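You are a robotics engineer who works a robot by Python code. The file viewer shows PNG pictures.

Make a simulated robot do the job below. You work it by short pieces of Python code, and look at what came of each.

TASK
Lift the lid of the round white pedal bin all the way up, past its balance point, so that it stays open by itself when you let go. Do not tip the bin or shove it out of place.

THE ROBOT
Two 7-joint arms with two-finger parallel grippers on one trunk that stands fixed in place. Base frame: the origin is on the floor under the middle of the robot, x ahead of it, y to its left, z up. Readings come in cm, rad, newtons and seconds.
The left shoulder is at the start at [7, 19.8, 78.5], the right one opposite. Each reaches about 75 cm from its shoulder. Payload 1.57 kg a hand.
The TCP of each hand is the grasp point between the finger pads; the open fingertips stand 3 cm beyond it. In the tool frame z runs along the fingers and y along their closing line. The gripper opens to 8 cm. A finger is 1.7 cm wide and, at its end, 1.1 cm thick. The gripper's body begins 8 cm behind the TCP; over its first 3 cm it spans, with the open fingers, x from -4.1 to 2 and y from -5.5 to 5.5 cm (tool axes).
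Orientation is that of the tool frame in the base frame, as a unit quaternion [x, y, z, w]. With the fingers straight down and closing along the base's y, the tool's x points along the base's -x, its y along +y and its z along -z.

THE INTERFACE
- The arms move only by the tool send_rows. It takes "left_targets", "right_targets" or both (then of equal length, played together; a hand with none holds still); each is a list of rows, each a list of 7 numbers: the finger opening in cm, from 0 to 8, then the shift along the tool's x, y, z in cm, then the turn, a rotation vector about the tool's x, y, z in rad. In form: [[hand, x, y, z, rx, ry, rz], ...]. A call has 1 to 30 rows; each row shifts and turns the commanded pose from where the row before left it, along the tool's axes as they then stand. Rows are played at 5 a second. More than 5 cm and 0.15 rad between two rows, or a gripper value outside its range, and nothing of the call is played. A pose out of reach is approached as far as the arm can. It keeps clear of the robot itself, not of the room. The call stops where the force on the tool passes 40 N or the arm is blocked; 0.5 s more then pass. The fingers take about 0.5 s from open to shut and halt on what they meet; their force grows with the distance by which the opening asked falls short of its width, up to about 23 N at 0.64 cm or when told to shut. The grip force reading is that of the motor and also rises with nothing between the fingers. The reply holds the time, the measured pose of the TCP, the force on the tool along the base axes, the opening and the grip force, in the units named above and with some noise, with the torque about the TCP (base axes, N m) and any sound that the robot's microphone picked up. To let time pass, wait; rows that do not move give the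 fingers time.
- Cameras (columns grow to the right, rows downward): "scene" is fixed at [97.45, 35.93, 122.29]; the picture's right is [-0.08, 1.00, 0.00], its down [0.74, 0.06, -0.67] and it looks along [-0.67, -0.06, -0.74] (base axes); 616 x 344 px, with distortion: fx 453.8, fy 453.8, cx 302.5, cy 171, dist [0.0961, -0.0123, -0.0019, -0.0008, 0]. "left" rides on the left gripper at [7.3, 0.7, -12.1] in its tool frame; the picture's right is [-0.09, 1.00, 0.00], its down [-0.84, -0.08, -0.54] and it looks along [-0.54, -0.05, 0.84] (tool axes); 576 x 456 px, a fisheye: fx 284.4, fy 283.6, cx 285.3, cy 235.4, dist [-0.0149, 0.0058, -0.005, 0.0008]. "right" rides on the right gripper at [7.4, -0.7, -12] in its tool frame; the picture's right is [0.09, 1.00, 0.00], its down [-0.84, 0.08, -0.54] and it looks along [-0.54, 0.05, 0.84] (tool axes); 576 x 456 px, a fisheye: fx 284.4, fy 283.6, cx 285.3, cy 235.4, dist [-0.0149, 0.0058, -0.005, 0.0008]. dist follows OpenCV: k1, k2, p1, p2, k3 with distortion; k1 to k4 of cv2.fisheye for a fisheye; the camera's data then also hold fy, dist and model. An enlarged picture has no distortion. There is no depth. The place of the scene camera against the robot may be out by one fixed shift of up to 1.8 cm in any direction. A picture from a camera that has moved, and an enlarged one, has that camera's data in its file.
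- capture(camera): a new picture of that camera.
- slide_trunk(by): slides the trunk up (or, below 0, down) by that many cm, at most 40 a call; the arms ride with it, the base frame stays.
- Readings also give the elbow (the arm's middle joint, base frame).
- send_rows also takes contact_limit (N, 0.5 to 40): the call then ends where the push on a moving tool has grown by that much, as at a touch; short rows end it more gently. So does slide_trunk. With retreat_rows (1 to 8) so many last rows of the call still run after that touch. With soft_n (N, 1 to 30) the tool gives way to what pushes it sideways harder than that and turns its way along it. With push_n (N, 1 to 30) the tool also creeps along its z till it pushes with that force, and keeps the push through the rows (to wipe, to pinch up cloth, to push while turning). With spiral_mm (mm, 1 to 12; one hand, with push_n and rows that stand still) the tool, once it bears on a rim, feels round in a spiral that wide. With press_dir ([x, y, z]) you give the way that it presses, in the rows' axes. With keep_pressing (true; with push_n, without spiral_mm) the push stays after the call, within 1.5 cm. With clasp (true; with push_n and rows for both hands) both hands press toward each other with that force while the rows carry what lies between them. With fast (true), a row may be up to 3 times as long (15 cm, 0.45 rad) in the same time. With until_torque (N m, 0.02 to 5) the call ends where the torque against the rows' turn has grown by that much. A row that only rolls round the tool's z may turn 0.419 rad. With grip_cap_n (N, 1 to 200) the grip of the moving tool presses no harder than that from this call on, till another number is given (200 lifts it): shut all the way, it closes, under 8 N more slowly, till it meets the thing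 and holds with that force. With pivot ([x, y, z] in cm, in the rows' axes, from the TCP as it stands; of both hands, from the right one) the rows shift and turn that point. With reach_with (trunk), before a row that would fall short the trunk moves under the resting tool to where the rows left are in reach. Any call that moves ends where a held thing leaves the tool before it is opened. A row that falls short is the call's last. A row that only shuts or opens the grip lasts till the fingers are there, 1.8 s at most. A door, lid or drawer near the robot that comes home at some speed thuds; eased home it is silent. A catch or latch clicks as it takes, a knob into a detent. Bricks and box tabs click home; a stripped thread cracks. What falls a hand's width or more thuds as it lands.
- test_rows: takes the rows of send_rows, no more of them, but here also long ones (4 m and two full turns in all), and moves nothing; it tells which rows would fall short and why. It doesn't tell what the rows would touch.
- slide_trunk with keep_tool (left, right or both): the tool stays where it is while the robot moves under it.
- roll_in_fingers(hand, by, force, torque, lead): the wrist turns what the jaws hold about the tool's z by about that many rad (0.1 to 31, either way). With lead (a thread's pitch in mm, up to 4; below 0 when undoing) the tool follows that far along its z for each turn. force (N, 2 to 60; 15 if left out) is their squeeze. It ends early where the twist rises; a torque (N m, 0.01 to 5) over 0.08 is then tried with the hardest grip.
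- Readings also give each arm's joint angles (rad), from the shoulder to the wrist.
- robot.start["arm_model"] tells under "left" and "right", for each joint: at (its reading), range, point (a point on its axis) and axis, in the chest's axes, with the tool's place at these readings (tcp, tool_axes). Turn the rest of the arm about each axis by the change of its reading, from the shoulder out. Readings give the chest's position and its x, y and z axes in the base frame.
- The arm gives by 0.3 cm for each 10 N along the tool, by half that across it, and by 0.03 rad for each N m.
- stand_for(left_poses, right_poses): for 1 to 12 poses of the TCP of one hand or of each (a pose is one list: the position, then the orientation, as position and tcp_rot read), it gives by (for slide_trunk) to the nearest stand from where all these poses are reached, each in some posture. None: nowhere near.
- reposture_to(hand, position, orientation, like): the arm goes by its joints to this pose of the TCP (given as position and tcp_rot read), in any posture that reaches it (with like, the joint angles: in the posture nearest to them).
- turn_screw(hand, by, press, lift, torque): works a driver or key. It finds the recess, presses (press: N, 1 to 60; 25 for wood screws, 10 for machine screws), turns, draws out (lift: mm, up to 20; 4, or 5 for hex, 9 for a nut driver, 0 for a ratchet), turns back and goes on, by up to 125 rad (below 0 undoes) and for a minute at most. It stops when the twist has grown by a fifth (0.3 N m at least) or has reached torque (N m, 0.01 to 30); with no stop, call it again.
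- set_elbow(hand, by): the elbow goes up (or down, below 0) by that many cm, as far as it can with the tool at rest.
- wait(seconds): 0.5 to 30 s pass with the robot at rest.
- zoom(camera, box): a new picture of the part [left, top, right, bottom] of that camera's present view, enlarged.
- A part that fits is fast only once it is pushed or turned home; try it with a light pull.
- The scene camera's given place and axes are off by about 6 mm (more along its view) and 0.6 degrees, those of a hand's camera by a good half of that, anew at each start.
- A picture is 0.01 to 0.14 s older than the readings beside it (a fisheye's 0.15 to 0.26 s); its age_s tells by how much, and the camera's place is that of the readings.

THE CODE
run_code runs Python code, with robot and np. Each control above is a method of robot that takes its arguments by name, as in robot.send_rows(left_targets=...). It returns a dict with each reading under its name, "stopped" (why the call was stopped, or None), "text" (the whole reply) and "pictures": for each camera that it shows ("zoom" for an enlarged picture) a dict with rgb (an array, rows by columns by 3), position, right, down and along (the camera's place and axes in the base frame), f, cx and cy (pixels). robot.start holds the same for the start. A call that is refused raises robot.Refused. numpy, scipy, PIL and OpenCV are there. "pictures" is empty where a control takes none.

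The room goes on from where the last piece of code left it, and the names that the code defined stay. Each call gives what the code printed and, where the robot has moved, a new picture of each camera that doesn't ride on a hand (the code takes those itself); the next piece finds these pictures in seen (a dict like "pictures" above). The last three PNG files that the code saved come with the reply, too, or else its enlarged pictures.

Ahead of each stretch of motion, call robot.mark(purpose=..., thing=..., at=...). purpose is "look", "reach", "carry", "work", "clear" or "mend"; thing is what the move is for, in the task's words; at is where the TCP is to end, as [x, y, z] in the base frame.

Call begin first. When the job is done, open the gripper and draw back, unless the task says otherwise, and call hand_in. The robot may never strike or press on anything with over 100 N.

Request:
begin()

```text
The code runs in /workdir/runs/start0.
clock: 0.0
left_position: [37.15, 39.58, 84.85]
left_tcp_rot: [0.0, 1.0, -0.001, 0.0]
left_contact_force: [-0.5, -0.3, -0.5]
left_moment: [-0.01, 0.02, 0.03]
left_finger_gap: 7.98
left_gripper_force: 0.0
left_joint angles: [-0.021, 2.196, 0.485, 1.566, 2.246, -1.941, 0.291]
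left_elbow: [9.79, 39.45, 93.93]
right_position: [38.99, 1.14, 84.59]
right_tcp_rot: [0.001, 1.0, 0.001, -0.001]
right_contact_force: [-0.2, 0.4, -0.5]
right_moment: [-0.01, 0.0, 0.02]
right_finger_gap: 7.98
right_gripper_force: 0.1
right_joint angles: [2.157, 0.192, -1.477, 1.059, -1.134, 2.011, -2.147]
right_elbow: [27.78, -21.94, 92.57]
trunk travel left (down, up): [-35.8, 58.2]
chest position: [0.24, 0.11, 78.52]
chest axes: [[1.0, -0.0004, -0.0022], [0.0004, 1.0, -0.0012], [0.0022, 0.0012, 1.0]]
at 0 s; pictures: scene
```

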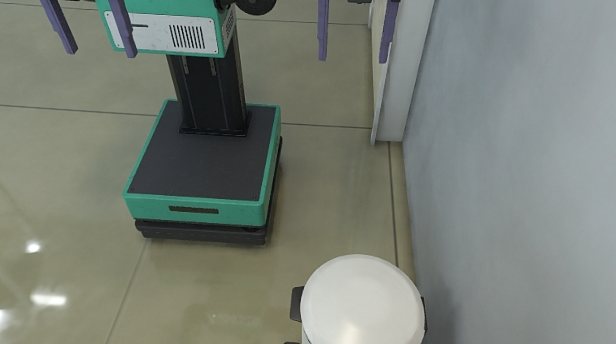

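```python
from PIL import Image
print(robot.start.keys())
print(robot.start['arm_model'])
pics={}
for c in ['scene','left','right']:
    r=robot.capture(camera=c)
    p=r['pictures'][c]; pics[c]=p
    print(c,{k:v for k,v in p.items() if k!='rgb'})
    if c!='scene': Image.fromarray(p['rgb']).resize((1152,912),Image.LANCZOS).save(c+'0.png')
z=robot.zoom(camera='scene',box=[270,230,450,344])
p=z['pictures']['zoom']; pics['z']=p
print({k:v for k,v in p.items() if k!='rgb'}, p['rgb'].shape)
Image.fromarray(p['rgb']).save('z0.png')
```

```text
dict_keys(['stopped', 'text', 'clock', 'left_position', 'left_tcp_rot', 'left_contact_force', 'left_moment', 'left_finger_gap', 'left_gripper_force', 'left_joint angles', 'left_elbow', 'right_position', 'right_tcp_rot', 'right_contact_force', 'right_moment', 'right_finger_gap', 'right_gripper_force', 'right_joint angles', 'right_elbow', 'trunk travel left (down, up)', 'chest position', 'chest axes', 'pictures', 'arm_model'])
{'left': {'at': [-0.02112, 2.19632, 0.48503, 1.56539, 2.24694, -1.94011, 0.29217], 'range': [[-1.15192, 2.96706], [-0.40143, 2.56563], [-2.56563, 2.56563], [0.03491, 2.51327], [-2.86234, 2.86234], [-2.00713, 2.00713], [-3.00197, 3.00197]], 'point': [[6.83, 13.26, 0.06], [6.83, 19.74, 0.07], [6.91, 25.81, 4.47], [9.58, 39.21, 15.72], [17.74, 39.01, 20.67], [36.68, 39.29, 27.74], [36.7, 39.3, 22.24]], 'axis': [[0.0, -1.0, -0.0012], [0.9998, 0.0, -0.0189], [-0.0111, -0.8099, -0.5865], [0.4525, 0.5189, -0.7252], [-0.8917, 0.2691, -0.3639], [-0.2881, -0.9576, -0.0022], [-0.0036, -0.0012, 1.0]], 'slides': [False, False, False, False, False, False, False], 'tcp': [36.76, 39.32, 6.74], 'tool_axes': [[-1.0, 0.0, -0.0036], [0.0, 1.0, 0.0012], [0.0036, 0.0012, -1.0]]}, 'right': {'at': [2.15723, 0.19164, -1.47602, 1.05889, -1.13359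, 2.0101, -2.14675], 'range': [[-1.15192, 2.96706], [-0.40143, 2.56563], [-2.56563, 2.56563], [0.03491, 2.51327], [-2.86234, 2.86234], [-2.00713, 2.00713], [-3.00197, 3.00197]], 'point': [[6.83, -13.45, 0.03], [6.83, -19.93, 0.02], [12.95, -21.37, 4.1], [27.52, -21.99, 14.15], [33.84, -16.87, 19.13], [38.55, 0.96, 27.42], [38.57, 0.97, 21.92]], 'axis': [[0.0, -1.0, -0.0012], [0.5553, 0.001, -0.8317], [0.8164, -0.1912, 0.5449], [-0.5678, -0.094, 0.8178], [0.4916, 0.7581, 0.4284], [-0.8386, 0.5448, -0.0019], [0.0035, 0.0019, -1.0]], 'slides': [False, False, False, False, False, False, False], 'tcp': [38.63, 1.0, 6.42], 'tool_axes': [[-1.0, 0.0002, -0.0035], [0.0002, 1.0, 0.0019], [0.0035, 0.0019, -1.0]]}}
scene {'position': array([ 97.45,  35.93, 122.29]), 'right': array([-0.084 ,  0.9965,  0.    ]), 'down': array([ 0.7399,  0.0624, -0.6698]), 'along': array([-0.6675, -0.0563, -0.7425]), 'f': 453.8, 'cx': 302.5, 'cy': 171.0, 'fy': 453.8, 'dist': array([ 0.0961, -0.0123, -0.0019, -0.0008,  0.    ]), 'model': 'radial', 'age_s': 0.106}
left {'position': array([29.79, 40.13, 97.07]), 'right': array([ 0.0925,  0.9957, -0.0023]), 'down': array([ 0.8367, -0.0765,  0.5423]), 'along': array([ 0.5398, -0.0521, -0.8401]), 'f': 284.4, 'cx': 285.3, 'cy': 235.4, 'fy': 283.6, 'dist': array([-0.0149,  0.0058, -0.005 ,  0.0008]), 'model': 'fisheye', 'age_s': 0.181}
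right {'position': array([31.55,  0.48, 96.68]), 'right': array([-0.0904,  0.9959, -0.001 ]), 'down': array([0.8376, 0.0765, 0.5408]), 'along': array([ 0.5387,  0.048 , -0.8412]), 'f': 284.4, 'cx': 285.3, 'cy': 235.4, 'fy': 283.6, 'dist': array([-0.0149,  0.0058, -0.005 ,  0.0008]), 'model': 'fisheye', 'age_s': 0.199}
{'position': array([ 97.45,  35.93, 122.29]), 'right': array([-0.084 ,  0.9965,  0.    ]), 'down': array([ 0.7399,  0.0624, -0.6698]), 'along': array([-0.6675, -0.0563, -0.7425]), 'f': 1398.4, 'cx': 133.0, 'cy': -180.5, 'age_s': 0.106} (346, 616, 3)
at 0 s; pictures: left0.png, right0.png, z0.png
```

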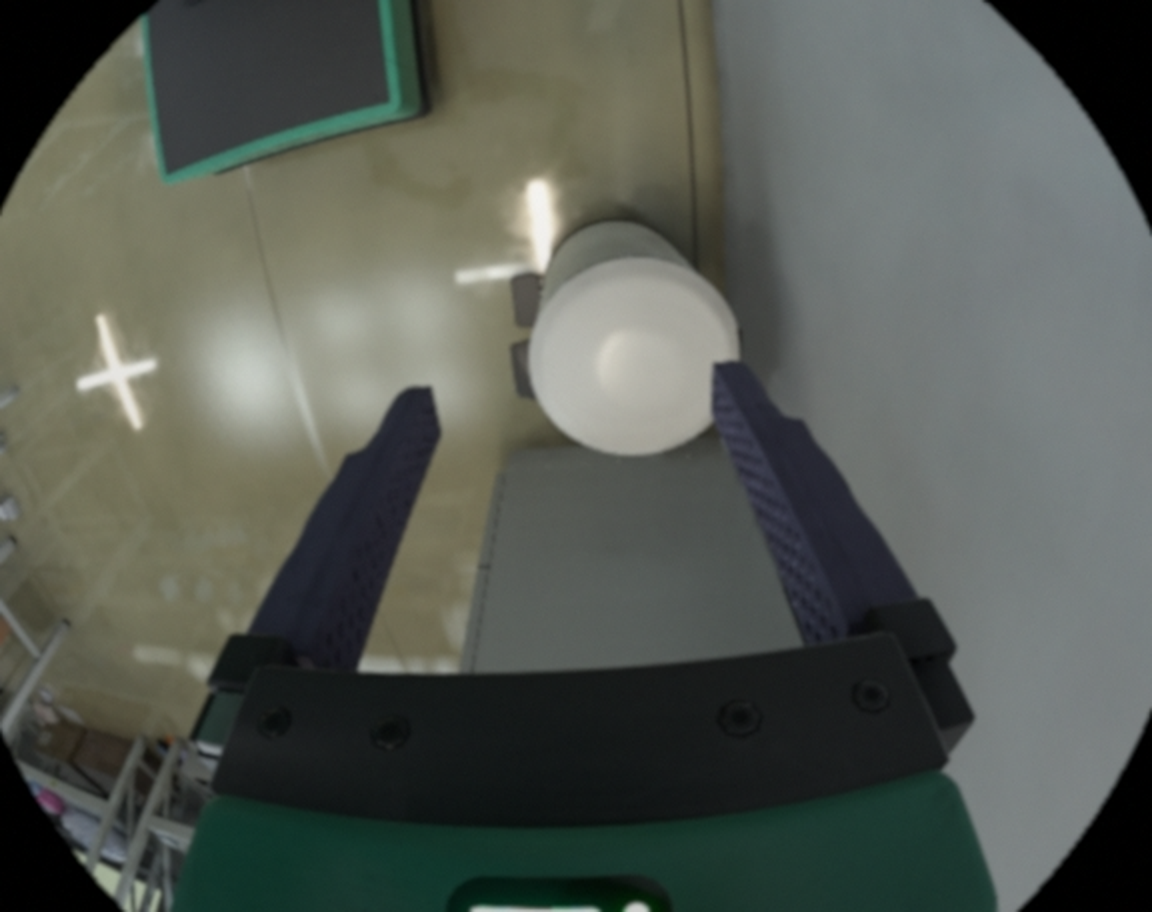

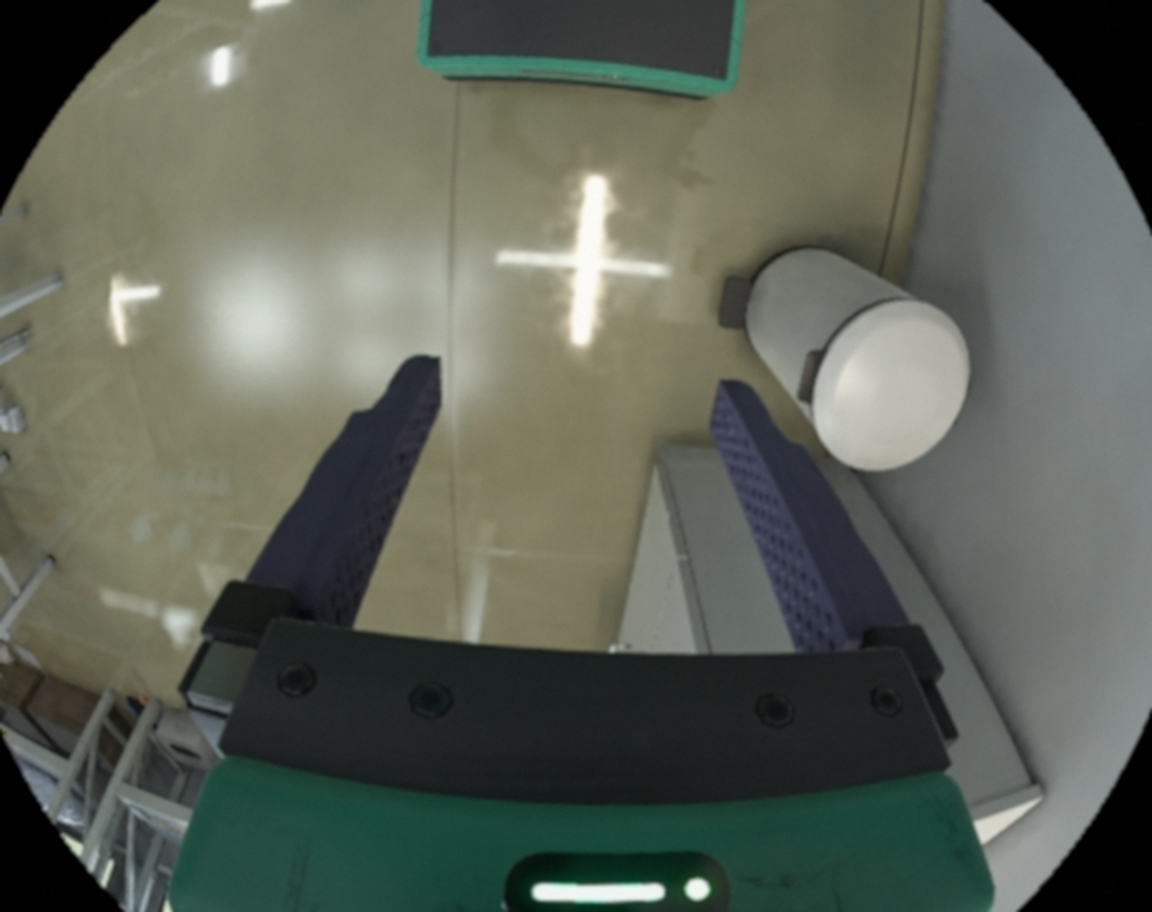

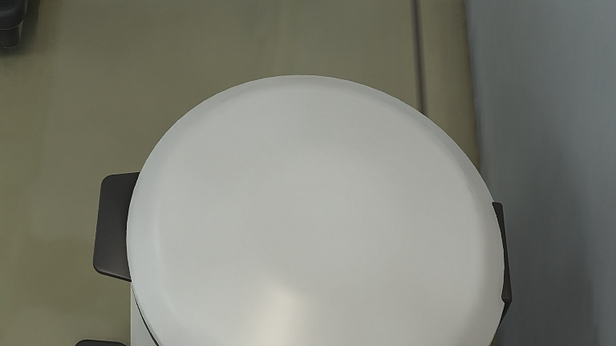

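```python
def Z(cam,box,name):
    z=robot.zoom(camera=cam,box=box)
    p=z['pictures']['zoom']; pics[name]=p
    print(name,{k:v for k,v in p.items() if k!='rgb'}, p['rgb'].shape)
    im=Image.fromarray(p['rgb']); im.resize((im.width*2,im.height*2),Image.LANCZOS).save(name+'.png')
    return p
Z('left',[240,100,400,240],'zl')
Z('right',[350,115,500,245],'zr')
Z('scene',[280,270,340,344],'zs')
```

```text
zl {'position': array([29.79, 40.13, 97.07]), 'right': array([ 0.0925,  0.9957, -0.0023]), 'down': array([ 0.8367, -0.0765,  0.5423]), 'along': array([ 0.5398, -0.0521, -0.8401]), 'f': 894.0, 'cx': 156.4, 'cy': 528.3, 'age_s': 0.181} (576, 576, 3)
zr {'position': array([31.55,  0.48, 96.68]), 'right': array([-0.0904,  0.9959, -0.001 ]), 'down': array([0.8376, 0.0765, 0.5408]), 'along': array([ 0.5387,  0.048 , -0.8412]), 'f': 709.7, 'cx': -164.9, 'cy': 481.0, 'age_s': 0.199} (576, 576, 3)
zs {'position': array([ 97.45,  35.93, 122.29]), 'right': array([-0.084 ,  0.9965,  0.    ]), 'down': array([ 0.7399,  0.0624, -0.6698]), 'along': array([-0.6675, -0.0563, -0.7425]), 'f': 2170.4, 'cx': 272.1, 'cy': -471.7, 'age_s': 0.106} (346, 616, 3)
at 0 s; pictures: zl.png, zr.png, zs.png
```

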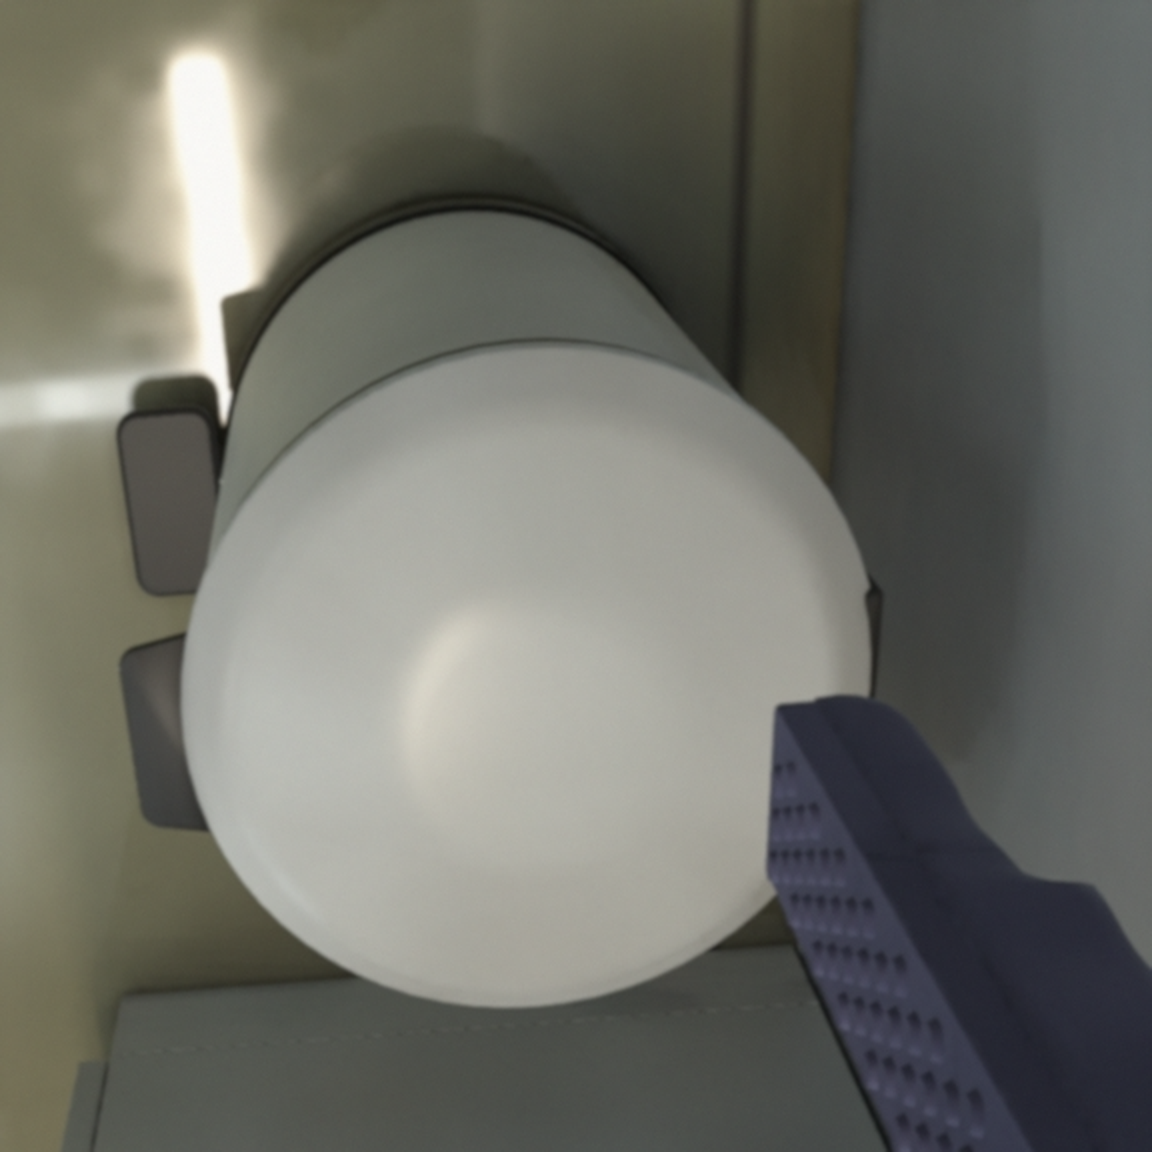

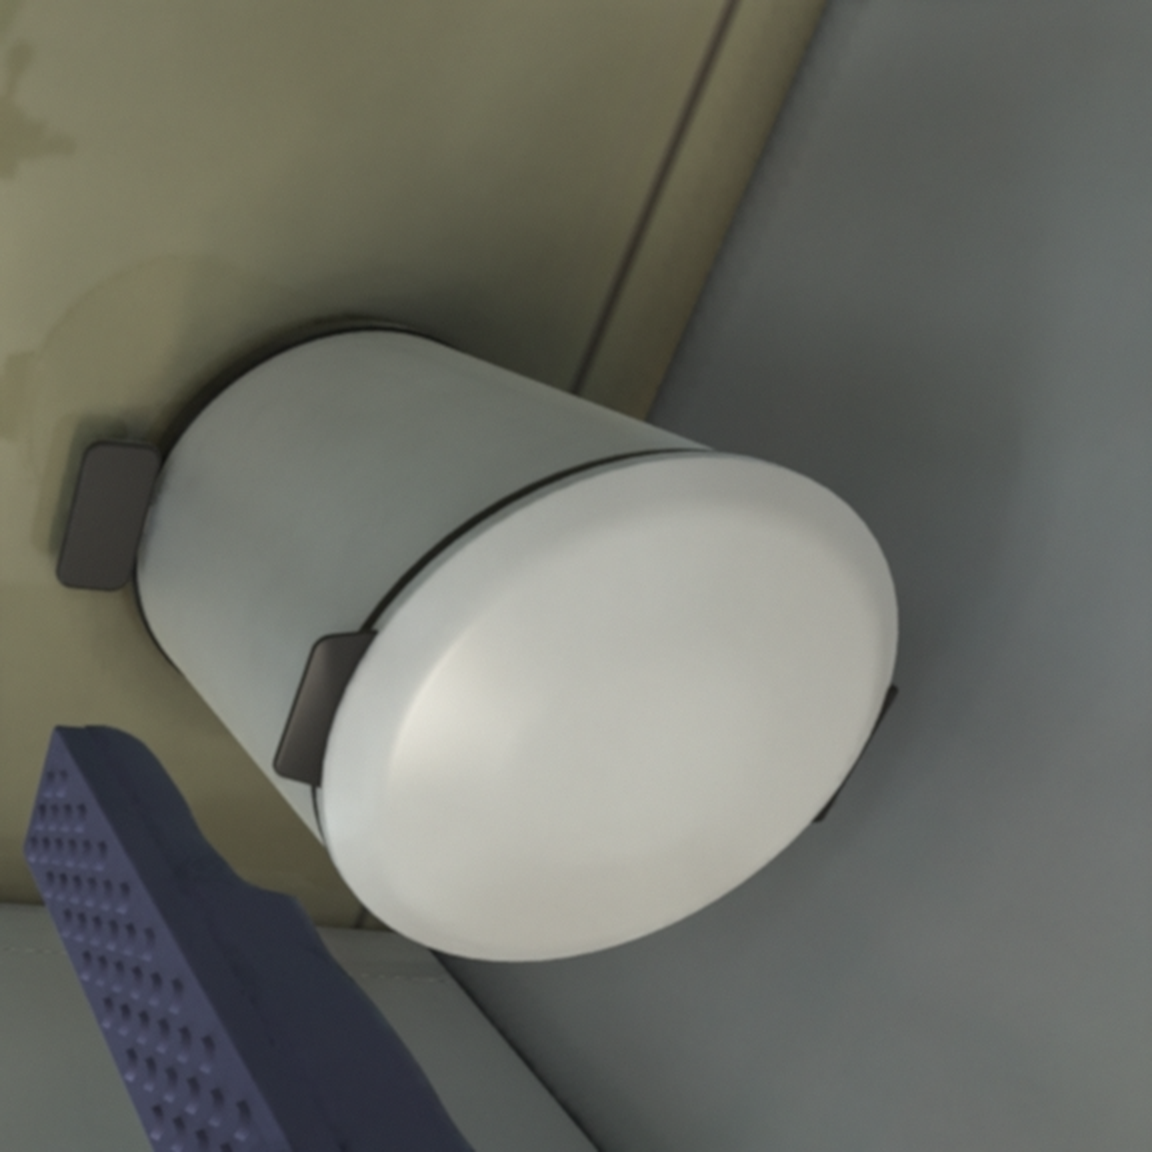

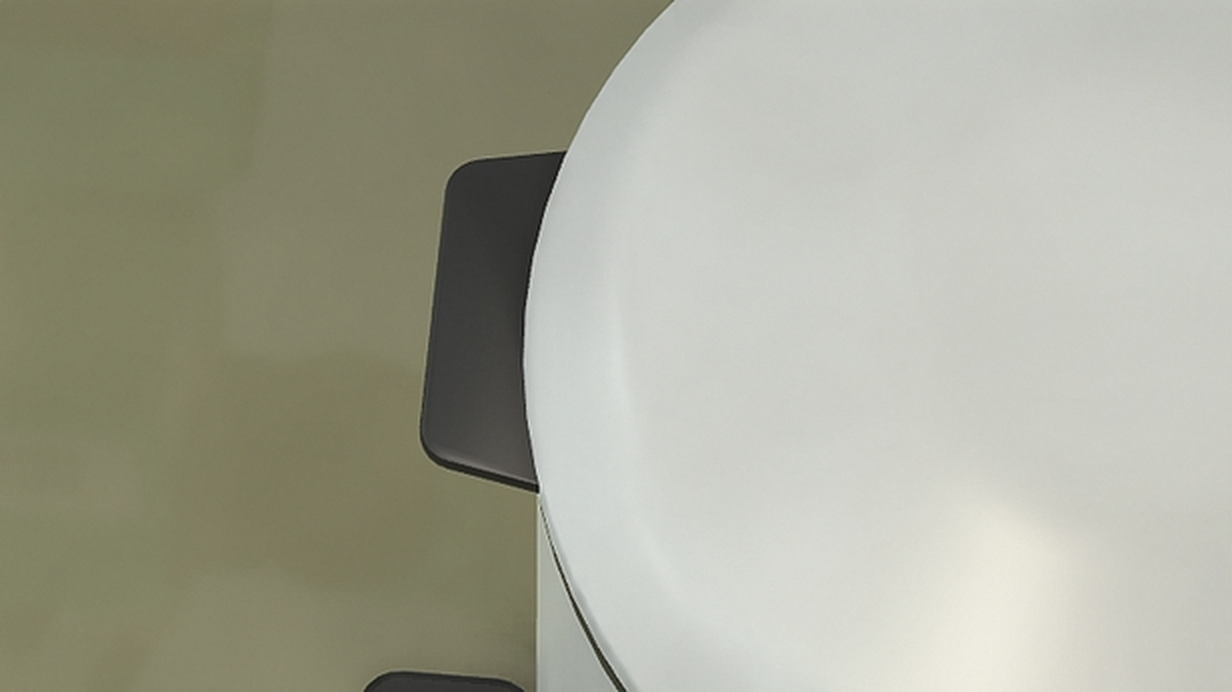

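```python
import cv2
np.set_printoptions(precision=2,suppress=True)
def ray(p,u,v,s=1):
    u=(u+0.5)/s-0.5; v=(v+0.5)/s-0.5
    if 'model' in p:
        K=np.array([[p['f'],0,p['cx']],[0,p['fy'],p['cy']],[0,0,1]])
        if p['model']=='fisheye': x,y=cv2.fisheye.undistortPoints(np.array([[[u,v]]],float),K,np.array(p['dist']))[0,0]
        else: x,y=cv2.undistortPoints(np.array([[[u,v]]],float),K,np.array(p['dist']))[0,0]
    else: x=(u-p['cx'])/p['f']; y=(v-p['cy'])/p['f']
    d=p['along']+x*p['right']+y*p['down']
    return np.array(p['position'],float),d/np.linalg.norm(d)
def tri(rs):
    A=np.zeros((3,3));b=np.zeros(3)
    for o,d in rs:
        M=np.eye(3)-np.outer(d,d);A+=M;b+=M@o
    X=np.linalg.solve(A,b)
    return X,np.array([np.linalg.norm(np.cross(X-o,d)) for o,d in rs])
def atz(r,z):
    o,d=r; return o+d*(z-o[2])/d[2]
def proj(p,X,s=1):
    X=np.atleast_2d(X)-p['position']
    c=np.stack([X@p['right'],X@p['down'],X@p['along']],1)
    if 'model' in p:
        K=np.array([[p['f'],0,p['cx']],[0,p['fy'],p['cy']],[0,0,1]])
        if p['model']=='fisheye': uv=cv2.fisheye.projectPoints(c[None].astype(float),np.zeros(3),np.zeros(3),K,np.array(p['dist']))[0][0]
        else: uv=cv2.projectPoints(c.astype(float),np.zeros(3),np.zeros(3),K,np.array(p['dist']))[0][:,0]
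    else: uv=c[:,:2]/c[:,2:]*p['f']+[p['cx'],p['cy']]
    return (uv+0.5)*s-0.5
L,Rr,S,S0=pics['zl'],pics['zr'],pics['zs'],pics['z']
for n,a,b,c in [('tab near',(123,654),(318,639),(453,168)),('tab far',(147,821),(276,772),(426,451))]:
    print(n,tri([ray(L,*a,2),ray(Rr,*b,2)]),tri([ray(L,*a,2),ray(Rr,*b,2),ray(S,*c,2)]))
print('pedal',tri([ray(L,123,415,2),ray(Rr,92,446,2)]),tri([ray(L,145,592,2),ray(Rr,60,583,2)]))
print('hinge',tri([ray(L,880,592,2),ray(Rr,898,690,2)]),tri([ray(L,880,592,2),ray(Rr,898,690,2),ray(S0,502,204)]),tri([ray(Rr,823,822,2),ray(S0,511,301)]))
print('wall',atz(ray(L,860,10,2),0),atz(ray(L,832,470,2),0),atz(ray(Rr,830,0,2),0),atz(ray(Rr,648,415,2),0))
print('cab',atz(ray(L,122,997,2),0),atz(ray(L,790,946,2),0))
```

```text
tab near (array([51.22, 31.15, 35.75]), array([0.3, 0.3])) (array([51.59, 30.83, 35.11]), array([0.29, 0.75, 0.85]))
tab far (array([57.53, 31.15, 36.22]), array([0.31, 0.31])) (array([58.13, 30.89, 35.27]), array([0.21, 0.84, 0.85]))
pedal (array([50.08, 28.47,  4.72]), array([0.19, 0.19])) (array([58.73, 28.36,  5.42]), array([0.33, 0.33]))
hinge (array([51.04, 57.55, 36.5 ]), array([0.4, 0.4])) (array([51.45, 57.57, 35.68]), array([0.38, 0.78, 0.82])) (array([57.99, 57.52, 35.53]), array([0.84, 0.84]))
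wall [36.33 65.03  0.  ] [57.6  65.08  0.  ] [23.3  65.23  0.  ] [45.67 65.29  0.  ]
cab [86.55 22.48  0.  ] [86.68 64.34  0.  ]
at 0 s; pictures: none, as the robot has not moved
```

```python
from scipy.optimize import least_squares
ptsL=[(183,700),(190,620),(215,550),(270,468),(350,403),(450,357),(550,345),(650,360),(740,398),(810,463),(855,545),(871,650),(770,895),(690,962),(600,997),(510,1007),(420,996),(330,961),(250,895),(205,820)]
ptsR=[(322,815),(380,628),(450,555),(530,499),(620,463),(710,451),(800,474),(865,527),(897,600),(880,720),(810,826),(720,900),(620,946),(520,962),(420,944),(350,888)]
ptsS=[(127,240),(140,172),(180,120),(240,85),(300,75),(370,87),(430,120),(475,168),(503,250),(495,330),(133,286)]
for nm,p,pts,s in [('L',L,ptsL,2),('R',Rr,ptsR,2),('S',S0,ptsS,1)]:
  for z in [35,36,37]:
    P=np.array([atz(ray(p,u,v,s),z) for u,v in pts])
    f=least_squares(lambda q:np.hypot(P[:,0]-q[0],P[:,1]-q[1])-q[2],[54,45,12])
    print(nm,z,f.x,np.abs(f.fun).max())
Z('scene',[400,280,450,344],'zh')
Z('right',[385,165,430,210],'zt')
Z('right',[455,165,500,215],'zh2')
```

```text
L 35 [55.32 45.43 12.71] 0.19032930219833233
L 36 [54.91 45.34 12.5 ] 0.18726292664791444
L 37 [54.5  45.26 12.3 ] 0.18419655480876607
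R 35 [54.46 46.16 12.71] 0.18812982920838195
R 36 [54.09 45.42 12.51] 0.1850797325721274
R 37 [53.72 44.68 12.3 ] 0.18202963258264937
S 35 [55.13 44.44 12.46] 0.12202430344439819
S 36 [55.61 44.35 12.31] 0.12062638503472911
S 37 [56.1  44.25 12.17] 0.11922846652814023
zh {'position': array([ 97.45,  35.93, 122.29]), 'right': array([-0.08,  1.  ,  0.  ]), 'down': array([ 0.74,  0.06, -0.67]), 'along': array([-0.67, -0.06, -0.74]), 'f': 2502.8, 'cx': -358.6, 'cy': -594.0, 'age_s': 0.106} (346, 616, 3)
zt {'position': array([31.55,  0.48, 96.68]), 'right': array([-0.09,  1.  , -0.  ]), 'down': array([0.84, 0.08, 0.54]), 'along': array([ 0.54,  0.05, -0.84]), 'f': 2148.8, 'cx': -724.2, 'cy': 689.5, 'age_s': 0.199} (576, 576, 3)
zh2 {'position': array([31.55,  0.48, 96.68]), 'right': array([-0.09,  1.  , -0.  ]), 'down': array([0.84, 0.08, 0.54]), 'along': array([ 0.54,  0.05, -0.84]), 'f': 1944.2, 'cx': -1331.9, 'cy': 681.8, 'age_s': 0.199} (576, 576, 3)
at 0 s; pictures: zh.png, zt.png, zh2.png
```

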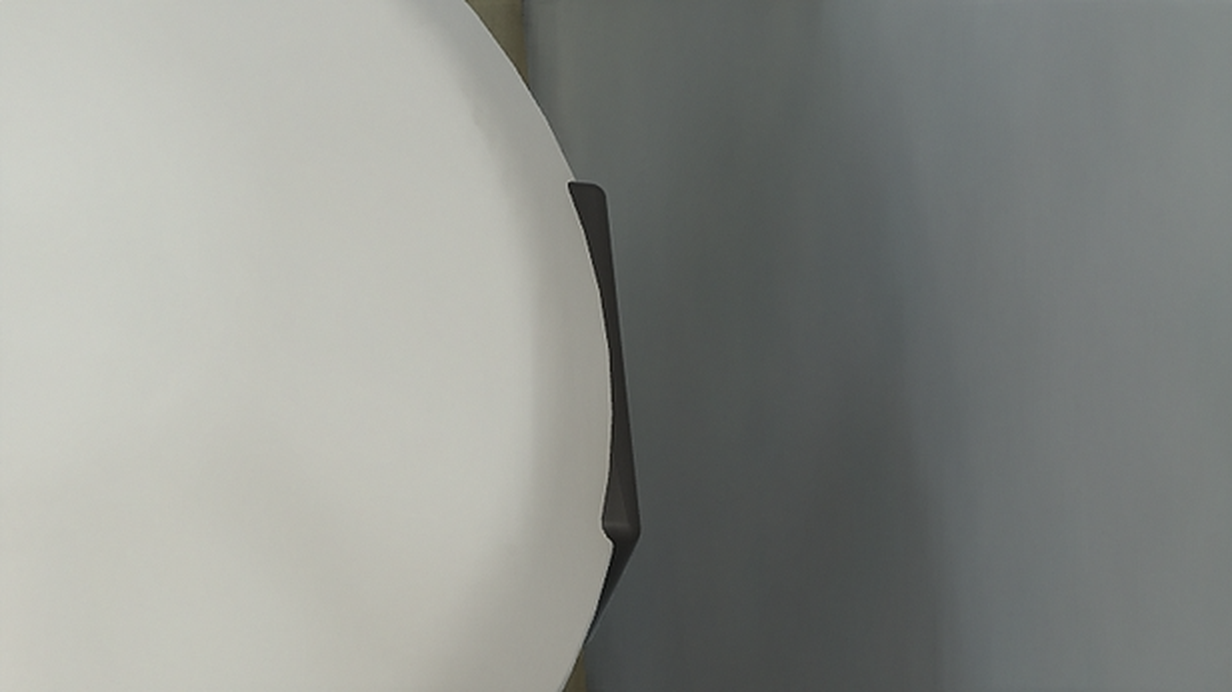

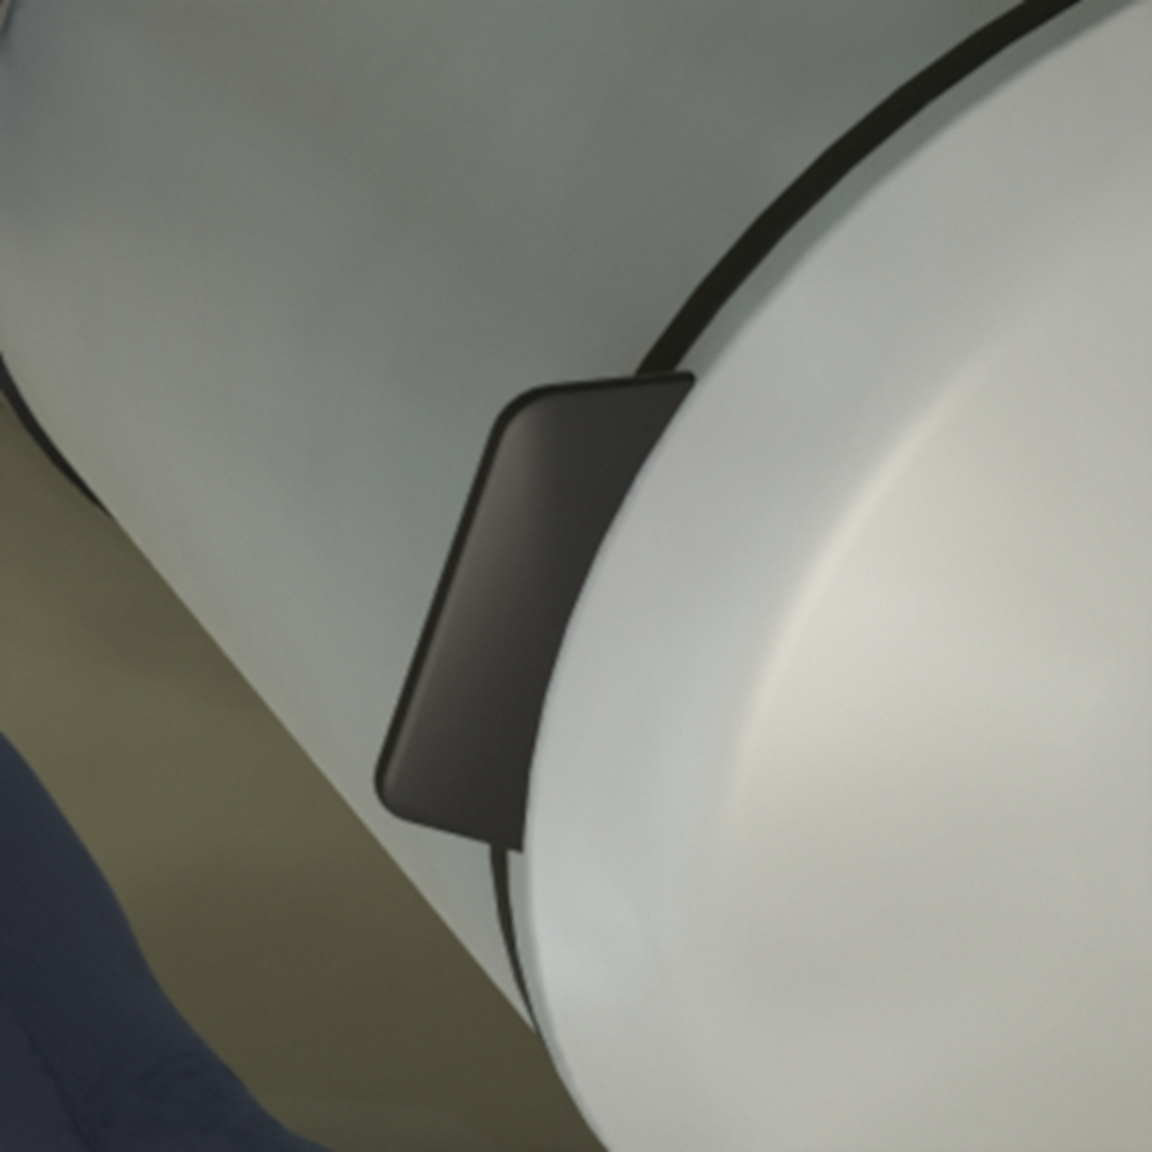

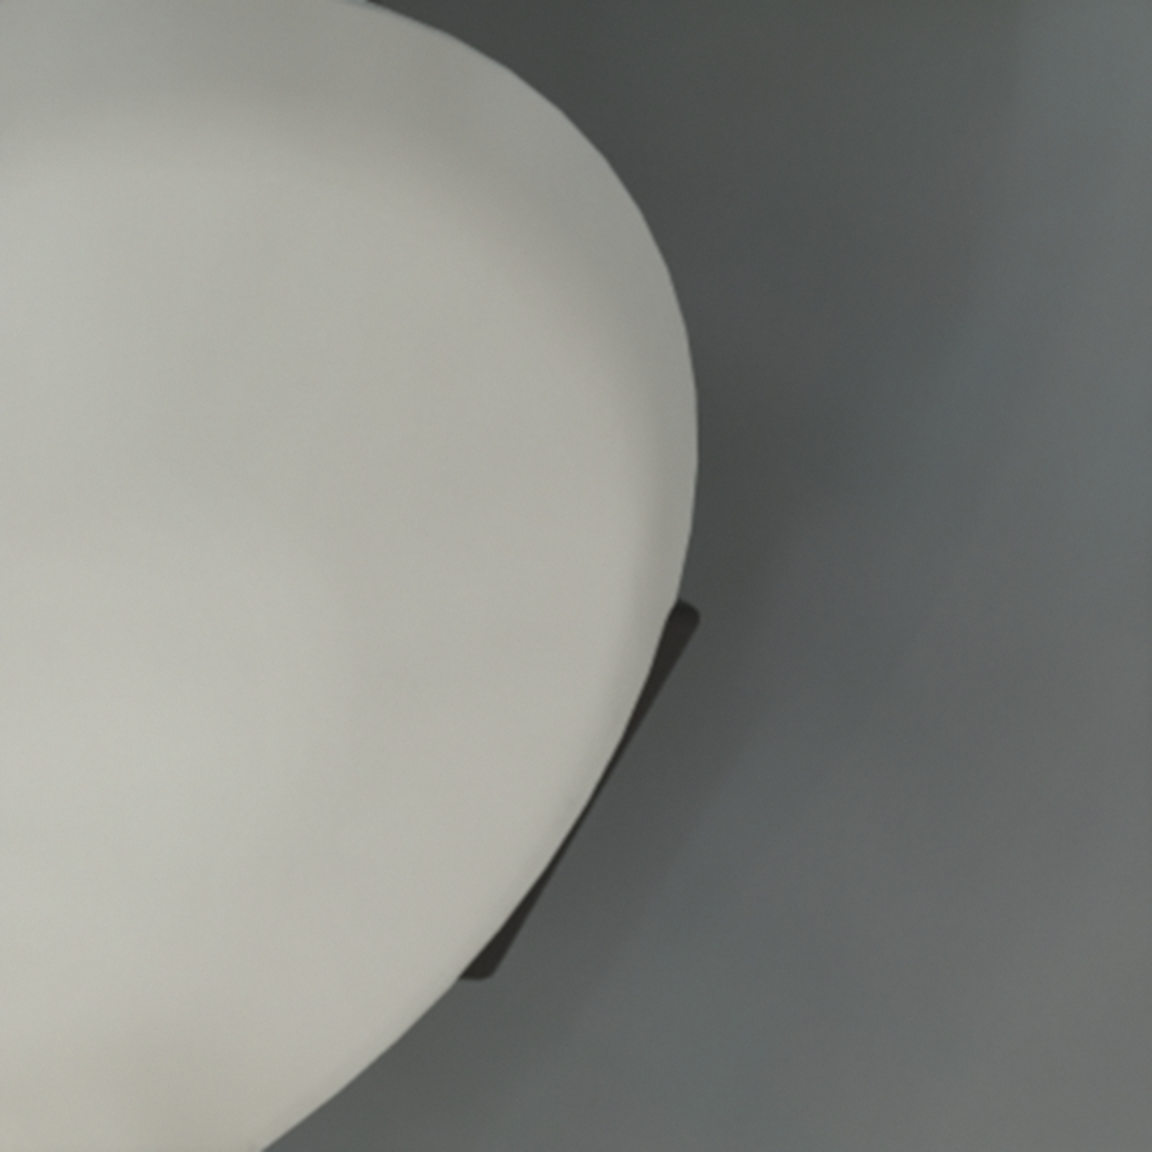

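```python
from scipy.spatial.transform import Rotation as Ro, Slerp
def Rtool(yaw,pit):
    y,p=np.radians([yaw,pit])
    z=np.array([np.cos(p)*np.cos(y),np.cos(p)*np.sin(y),-np.sin(p)]); x=np.array([-np.sin(y),np.cos(y),0])
    return Ro.from_matrix(np.stack([x,np.cross(z,x),z],1))
def mkrows(p0,R0,poses):
    rows=[];p=np.array(p0,float);R=R0
    for g,q,Q in poses:
        rows.append([float(g)]+list(map(float,R.inv().apply(q-p)))+list(map(float,(R.inv()*Q).as_rotvec())))
        p=np.array(q,float);R=Q
    return rows
def cur(r): return np.array(r['left_position'],float),Ro.from_quat(r['left_tcp_rot'])
def show(r):
    for k in ['stopped','clock','left_position','left_tcp_rot','left_contact_force','left_moment','left_finger_gap','left_joint angles','left_elbow','chest position']: print(k,r.get(k))
    for l in r['text'].splitlines():
        if not l.startswith(('left_','right_','chest','clock','trunk')): print('>>',l)
p0,R0=cur(robot.start)
RT=Rtool(55,20); zt=RT.apply([0,0,1])
tip_in=np.array([55.0,32.0,33.2]); tip_pre=tip_in-5*np.array([np.cos(np.radians(55)),np.sin(np.radians(55)),0])+[0,0,0.8]
pre=tip_pre-3*zt
sl=Slerp([0,1],Ro.concatenate([R0,RT]))
N=18
app=[]
for i in range(1,N+1):
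    t=i/N; s=3*t*t-2*t**3
    app.append((max(0,8*(1-t*1.4)),p0+(pre-p0)*s,sl(s)))
rows=mkrows(p0,R0,app)
print(pre,np.max(np.linalg.norm(np.array(rows)[:,1:4],axis=1)),np.max(np.linalg.norm(np.array(rows)[:,4:],axis=1)))
H=np.array([55,57.3,35.7])
arc=[(0,tip_in-3*zt,RT)]+[(0,H+25.2*np.array([0,-np.cos(a),np.sin(a)])-[0,0.5,1.2]-3*zt,RT) for a in np.radians(np.linspace(5,98,10))]
print(robot.test_rows(left_targets=mkrows(p0,R0,app+arc))['text'])
sc=pics['scene']
print('base corner',tri([ray(sc,266,204),ray(pics['right'],733,84,2),ray(pics['left'],400,108,2)]))
```

```text
[50.52 25.59 35.03] 4.435627607654204 0.11204106929051771
left hand would fall short: row 12, 13, 14, 15, 16, 17, 18, 19, 20, 21, 22, 23, 24 (row 12: joint 1, 2 at its end (1 is at the shoulder); short by 1.5 cm and 0.035 rad; another posture of the arm reaches the last pose; with reach_with the robot looks for a place from which the rows are in reach)
base corner (array([20.57, 19.3 , 22.63]), array([0.33, 0.81, 0.55]))
at 0 s; pictures: scene
```

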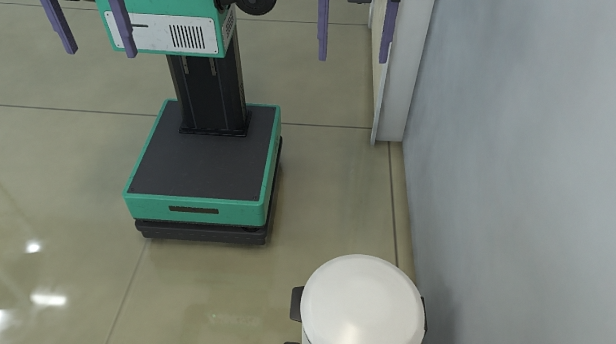

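```python
AM=robot.start['arm_model']['left']
CP=np.array(robot.start['chest position']);CA=np.array(robot.start['chest axes']).T
lo,hi=np.array(AM['range']).T
def fk(q,dz=0,AM=AM):
    R=np.eye(3);t=np.zeros(3);pts=[]
    for i in range(7):
        a=np.array(AM['axis'][i]);a/=np.linalg.norm(a);p=np.array(AM['point'][i])
        pts.append(R@p+t)
        Ri=Ro.from_rotvec(a*(q[i]-AM['at'][i])).as_matrix()
        t=t+R@(p-Ri@p);R=R@Ri
    P=R@np.array(AM['tcp'])+t
    o=CP+[0,0,dz]
    return CA@P+o,Ro.from_matrix(CA@R@np.array(AM['tool_axes']).T),np.array(pts)@CA.T+o
def ik(P,R,q0,dz=0,w=0.3):
    def f(q):
        p,r,_=fk(q,dz); return np.r_[p-P,30*(r*R.inv()).as_rotvec(),w*(q-q0)]
    s=least_squares(f,np.clip(q0,lo+.03,hi-.03),bounds=(lo+.02,hi-.02))
    return s.x,np.linalg.norm(s.fun[:6])
q0=np.array(robot.start['left_joint angles'])
print(fk(q0)[0])
for dz in [0,-10,-20,-25,-30,-35]:
    q=q0.copy();errs=[];Q=[]
    for i in range(1,19):
        s=i/18; q,e=ik(p0+[0,0,dz]+(pre-p0-[0,0,dz])*s,sl(s),q,dz);errs.append(e)
    qa=q.copy()
    for g,P,R in arc:
        q,e=ik(P,R,q,dz);errs.append(e);Q.append(q)
    print(dz,round(max(errs),2),qa,Q[0],Q[-1],fk(qa,dz)[2][3])
rng=np.random.default_rng(0)
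for k in range(14):
    q,e=ik(pre,RT,rng.uniform(lo,hi),0,0.05)
    if e<0.1: print(q,fk(q)[2][3])
print(robot.stand_for(left_poses=[list(map(float,P))+list(map(float,R.as_quat())) for g,P,R in arc]))
```

```text
[37.01 39.44 85.13]
0 17.41 [-1.13  2.55  0.16  2.13  0.49 -1.26  1.33] [-1.13  2.55  0.1   2.03  0.46 -1.16  1.32] [-0.82  2.2  -0.12  1.61  0.32 -0.9   0.94] [27.18 33.5  84.96]
-10 10.48 [-1.13  2.55  0.3   2.16  0.59 -1.46  1.23] [-1.13  2.55  0.23  2.04  0.55 -1.34  1.22] [-0.45  1.99 -0.03  1.72  0.44 -1.    0.42] [27.34 33.18 75.13]
-20 4.4 [-1.13  2.55  0.5   2.17  0.7  -1.67  1.1 ] [-1.13  2.55  0.41  2.03  0.66 -1.54  1.08] [-0.38  1.88  0.29  1.69  0.6  -1.15 -0.01] [27.51 32.76 65.44]
-25 1.79 [-1.13  2.55  0.61  2.15  0.76 -1.78  1.02] [-1.13  2.55  0.52  2.01  0.71 -1.64  0.99] [-0.41  1.91  0.46  1.63  0.69 -1.19 -0.15] [27.58 32.53 60.67]
-30 0.0 [-1.09  2.55  0.72  2.15  0.83 -1.86  0.93] [-1.08  2.48  0.63  2.04  0.73 -1.72  0.86] [-0.49  1.97  0.66  1.52  0.77 -1.24 -0.29] [27.29 32.35 56.73]
-35 0.0 [-0.91  2.55  0.71  2.19  0.95 -1.83  0.86] [-0.91  2.48  0.62  2.09  0.84 -1.7   0.78] [-0.44  2.1   0.64  1.38  0.92 -1.22 -0.38] [25.53 32.35 55.16]
[ 0.18 -0.36  0.31  0.83 -2.07 -0.91  0.51] [13.96 11.76 55.77]
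[ 1.06  0.23 -2.02  0.96 -2.84  1.55 -2.37] [28.21 23.15 65.36]
[ 1.06  0.23 -2.02  0.96 -2.84  1.55 -2.37] [28.21 23.15 65.36]
[ 1.22  0.01 -2.55  0.87 -2.34  1.4  -2.19] [29.79 18.59 67.87]
[ 0.32  0.21 -0.66  1.23  2.27  1.43 -2.98] [16.85 23.5  55.69]
[ 0.54  0.31 -1.44  0.95 -0.36 -1.53  0.72] [20.13 24.91 57.68]
[ 1.07  0.26 -2.41  1.15  0.48 -1.57  1.15] [27.66 24.35 64.86]
{'stopped': None, 'text': 'by: -10.0', 'by': -10.0, 'pictures': {}}
at 0 s; pictures: scene
```

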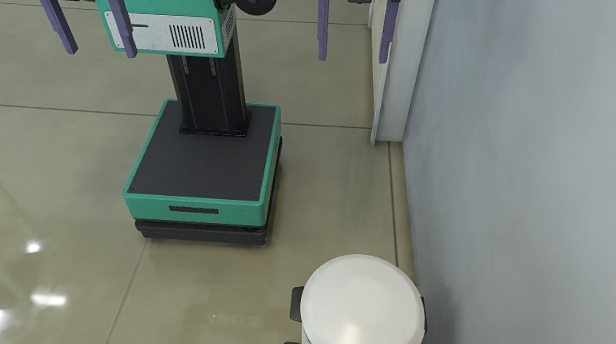

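```python
for dz in [0,-10]:
    qn,e=ik(pre,RT,np.array([0.5,0.5,-1.2,1.2,-0.3,-1.5,0.7]),dz,0.05)
    print('dz',dz,qn,e)
    for s in np.linspace(0,1,11):
        P,R,pts=fk(q0+(qn-q0)*s,dz); print('  ',P,R.apply([0,0,1]),'elb',pts[3],'wr',pts[5])
    q=qn
    for g,P,R in arc:
        q,e=ik(P,R,q,dz); print('   arc',q,round(e,2),fk(q,dz)[2][3])
for yaw,pit in [(40,20),(45,25),(45,30),(55,30),(35,25)]:
  for dz in [-28,-35]:
    R=Rtool(yaw,pit);z=R.apply([0,0,1]);s2=Slerp([0,1],Ro.concatenate([R0,R]))
    pr=np.array([53,28.5,34])-3*z
    q=q0.copy();errs=[]
    for i in range(1,13):
        s=i/12; q,e=ik(p0+[0,0,dz]+(pr-p0-[0,0,dz])*s,s2(s),q,dz);errs.append(e)
    print(yaw,pit,dz,round(max(errs),2),q,fk(q,dz)[2][[3,5]].ravel())
```

```text
dz 0 [ 0.52  0.3  -1.38  0.94 -0.41 -1.52  0.7 ] 0.00010847065990424552
   [37.01 39.44 85.13] [ 0.  0. -1.] elb [ 9.87 39.34 94.17] wr [ 37.    39.41 106.13]
   [36.49 49.19 79.48] [ 0.01  0.03 -1.  ] elb [ 9.37 42.14 89.92] wr [ 36.38  48.62 100.47]
   [34.4  56.66 71.69] [-0.07  0.07 -1.  ] elb [ 9.28 43.99 85.16] wr [35.84 55.18 92.59]
   [31.67 61.24 62.93] [-0.2   0.12 -0.97] elb [ 9.66 44.8  80.14] wr [35.8  58.64 83.35]
   [29.32 63.04 54.4 ] [-0.34  0.2  -0.92] elb [10.49 44.51 75.13] wr [36.49 58.83 73.68]
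   [28.29 62.52 46.93] [-0.46  0.32 -0.83] elb [11.73 43.16 70.39] wr [37.85 55.85 64.4 ]
   [29.34 60.07 40.93] [-0.49  0.48 -0.73] elb [13.27 40.82 66.17] wr [39.56 49.95 56.23]
   [32.79 55.64 36.51] [-0.4   0.67 -0.63] elb [14.99 37.62 62.65] wr [41.13 41.59 49.71]
   [38.33 48.73 33.83] [-0.17  0.82 -0.54] elb [16.74 33.73 59.97] wr [41.93 31.44 45.2 ]
   [44.85 38.75 33.2 ] [ 0.16  0.87 -0.46] elb [18.36 29.34 58.2 ] wr [41.4  20.38 42.77]
   [50.52 25.6  35.03] [ 0.54  0.77 -0.34] elb [19.7  24.65 57.36] wr [39.19  9.43 42.2 ]
   arc [ 0.58  0.29 -1.39  0.75 -0.38 -1.35  0.73] 0.0 [20.95 24.39 58.09]
   arc [ 0.57  0.4  -1.34  1.   -0.38 -1.46  0.62] 0.0 [20.62 27.11 58.66]
   arc [ 0.57  0.53 -1.28  1.25 -0.37 -1.56  0.52] 0.0 [20.21 30.07 59.72]
   arc [ 0.58  0.64 -1.23  1.44 -0.34 -1.61  0.42] 0.0 [19.76 32.66 61.05]
   arc [ 0.6   0.75 -1.17  1.58 -0.3  -1.63  0.35] 0.0 [19.16 35.08 62.63]
   arc [ 0.6   0.87 -1.11  1.69 -0.25 -1.62  0.29] 0.0 [18.31 37.35 64.44]
   arc [ 0.61  0.99 -1.06  1.75 -0.18 -1.57  0.24] 0.0 [17.19 39.4  66.44]
   arc [ 0.61  1.11 -1.01  1.77 -0.11 -1.48  0.22] 0.0 [15.91 41.11 68.48]
   arc [ 0.6   1.21 -0.97  1.74 -0.05 -1.37  0.21] 0.0 [14.65 42.36 70.35]
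   arc [ 0.6   1.28 -0.95  1.67 -0.01 -1.23  0.2 ] 0.0 [13.69 43.11 71.72]
   arc [ 0.6   1.31 -0.95  1.54  0.01 -1.08  0.2 ] 0.0 [13.25 43.4  72.32]
dz -10 [ 0.54  0.51 -1.28  1.44 -0.41 -1.75  0.45] 6.70280621560177e-05
   [37.01 39.44 75.13] [ 0.  0. -1.] elb [ 9.87 39.34 84.17] wr [37.   39.41 96.13]
   [36.17 48.09 69.97] [-0.03  0.07 -1.  ] elb [ 9.31 41.89 80.41] wr [36.7  46.69 90.92]
   [34.42 54.61 63.5 ] [-0.11  0.14 -0.98] elb [ 9.15 43.69 76.21] wr [36.66 51.76 84.19]
   [32.62 58.74 56.5 ] [-0.22  0.21 -0.95] elb [ 9.41 44.66 71.78] wr [37.17 54.29 76.51]
   [31.54 60.54 49.7 ] [-0.32  0.3  -0.9 ] elb [10.11 44.76 67.3 ] wr [38.28 54.15 68.53]
   [31.8  60.23 43.63] [-0.38  0.42 -0.82] elb [11.21 44.   62.97] wr [39.87 51.33 60.86]
   [33.74 57.89 38.64] [-0.37  0.57 -0.73] elb [12.65 42.41 58.99] wr [41.57 45.98 54.05]
   [37.32 53.43 34.99] [-0.27  0.71 -0.65] elb [14.34 40.07 55.52] wr [42.9  38.45 48.6 ]
   [42.05 46.6  32.96] [-0.06  0.82 -0.56] elb [16.15 37.08 52.67] wr [43.27 29.3  44.8 ]
   [46.92 37.24 32.88] [ 0.23  0.85 -0.47] elb [17.96 33.58 50.53] wr [42.15 19.32 42.73]
   [50.52 25.59 35.03] [ 0.54  0.77 -0.34] elb [19.63 29.7  49.14] wr [39.19  9.43 42.2 ]
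   arc [ 0.58  0.55 -1.26  1.33 -0.37 -1.61  0.47] 0.0 [20.22 30.6  50.03]
   arc [ 0.6   0.59 -1.22  1.46 -0.35 -1.68  0.39] 0.0 [20.35 31.6  50.74]
   arc [ 0.63  0.66 -1.17  1.61 -0.32 -1.74  0.29] 0.0 [20.39 33.2  51.94]
   arc [ 0.65  0.74 -1.11  1.73 -0.28 -1.78  0.2 ] 0.0 [20.29 34.88 53.35]
   arc [ 0.68  0.83 -1.05  1.83 -0.22 -1.78  0.13] 0.0 [19.91 36.64 54.95]
   arc [ 0.7   0.93 -0.98  1.89 -0.15 -1.76  0.06] 0.0 [19.15 38.43 56.7 ]
   arc [ 0.71  1.03 -0.9   1.92 -0.07 -1.7   0.01] 0.0 [18.   40.15 58.54]
   arc [ 0.71  1.14 -0.84  1.91  0.02 -1.61 -0.02] 0.0 [16.55 41.65 60.41]
   arc [ 0.7   1.24 -0.79  1.86  0.09 -1.49 -0.05] 0.0 [15.04 42.81 62.16]
   arc [ 0.69  1.32 -0.76  1.78  0.15 -1.35 -0.06] 0.0 [13.76 43.56 63.57]
   arc [ 0.67  1.37 -0.76  1.66  0.19 -1.2  -0.08] 0.0 [13.   43.91 64.36]
40 20 -28 0.0 [-0.88  2.55  0.35  2.29  0.57 -1.55  1.  ] [25.08 33.07 62.08 35.72 14.01 42.21]
40 20 -35 0.0 [-0.6   2.55  0.35  2.37  0.74 -1.47  0.87] [21.22 33.08 59.57 35.72 14.01 42.21]
45 25 -28 0.0 [-0.88  2.55  0.45  2.25  0.75 -1.53  0.95] [25.09 32.86 62.29 37.61 13.12 44.14]
45 25 -35 0.0 [-0.62  2.55  0.46  2.3   0.93 -1.49  0.81] [21.59 32.85 59.43 37.61 13.12 44.14]
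45 30 -28 0.0 [-0.8   2.55  0.43  2.25  0.85 -1.43  0.9 ] [24.09 32.9  63.66 38.3  13.81 46.  ]
45 30 -35 0.0 [-0.56  2.55  0.45  2.29  1.04 -1.4   0.74] [20.57 32.85 60.3  38.3  13.81 46.  ]
55 30 -28 0.0 [-0.98  2.55  0.65  2.12  0.98 -1.63  0.89] [26.23 32.47 60.82 41.07 11.48 46.  ]
55 30 -35 0.0 [-0.76  2.55  0.66  2.15  1.14 -1.62  0.76] [23.58 32.44 57.72 41.07 11.48 46.  ]
35 25 -28 0.0 [-0.72  2.53  0.23  2.35  0.55 -1.35  0.96] [22.89 33.65 64.37 35.18 16.03 44.14]
35 25 -35 0.0 [-0.48  2.47  0.27  2.41  0.73 -1.31  0.77] [18.73 34.71 60.13 35.18 16.03 44.14]
at 0 s; pictures: none, as the robot has not moved
```

```python
robot.mark(purpose='reach',thing='lid of the round white pedal bin',at=[37.2,39.6,54.9])
r=robot.slide_trunk(by=-30)
show(r); print(r['right_position'])
for c in ['left','right']:
    p=robot.capture(camera=c)['pictures'][c]; pics[c+'1']=p
    Image.fromarray(p['rgb']).resize((1152,912),Image.LANCZOS).save(c+'1.png')
    print(c,proj(p,np.array([[51.2,31.15,35.9],[57.6,31.15,35.9],[51.2,57.5,36.3],[57.6,57.5,36.3]])))
```

```text
stopped None
clock 4.2
left_position [37.13, 39.51, 54.88]
left_tcp_rot [0.0, 1.0, -0.001, -0.001]
left_contact_force [-0.1, -0.6, 0.0]
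left_moment [0.01, -0.03, 0.0]
left_finger_gap 7.98
left_joint angles [-0.026, 2.199, 0.487, 1.559, 2.248, -1.941, 0.29]
left_elbow [9.95, 39.19, 64.09]
chest position [0.11, 0.03, 48.57]
[38.89, 1.18, 54.75]
left [[234.61 247.84]
 [242.97 282.46]
 [422.68 234.85]
 [415.21 269.79]]
right [[469.69 249.02]
 [454.19 280.02]
 [554.1  256.73]
 [540.08 280.81]]
at 4 s; pictures: scene, left1.png, right1.png
```

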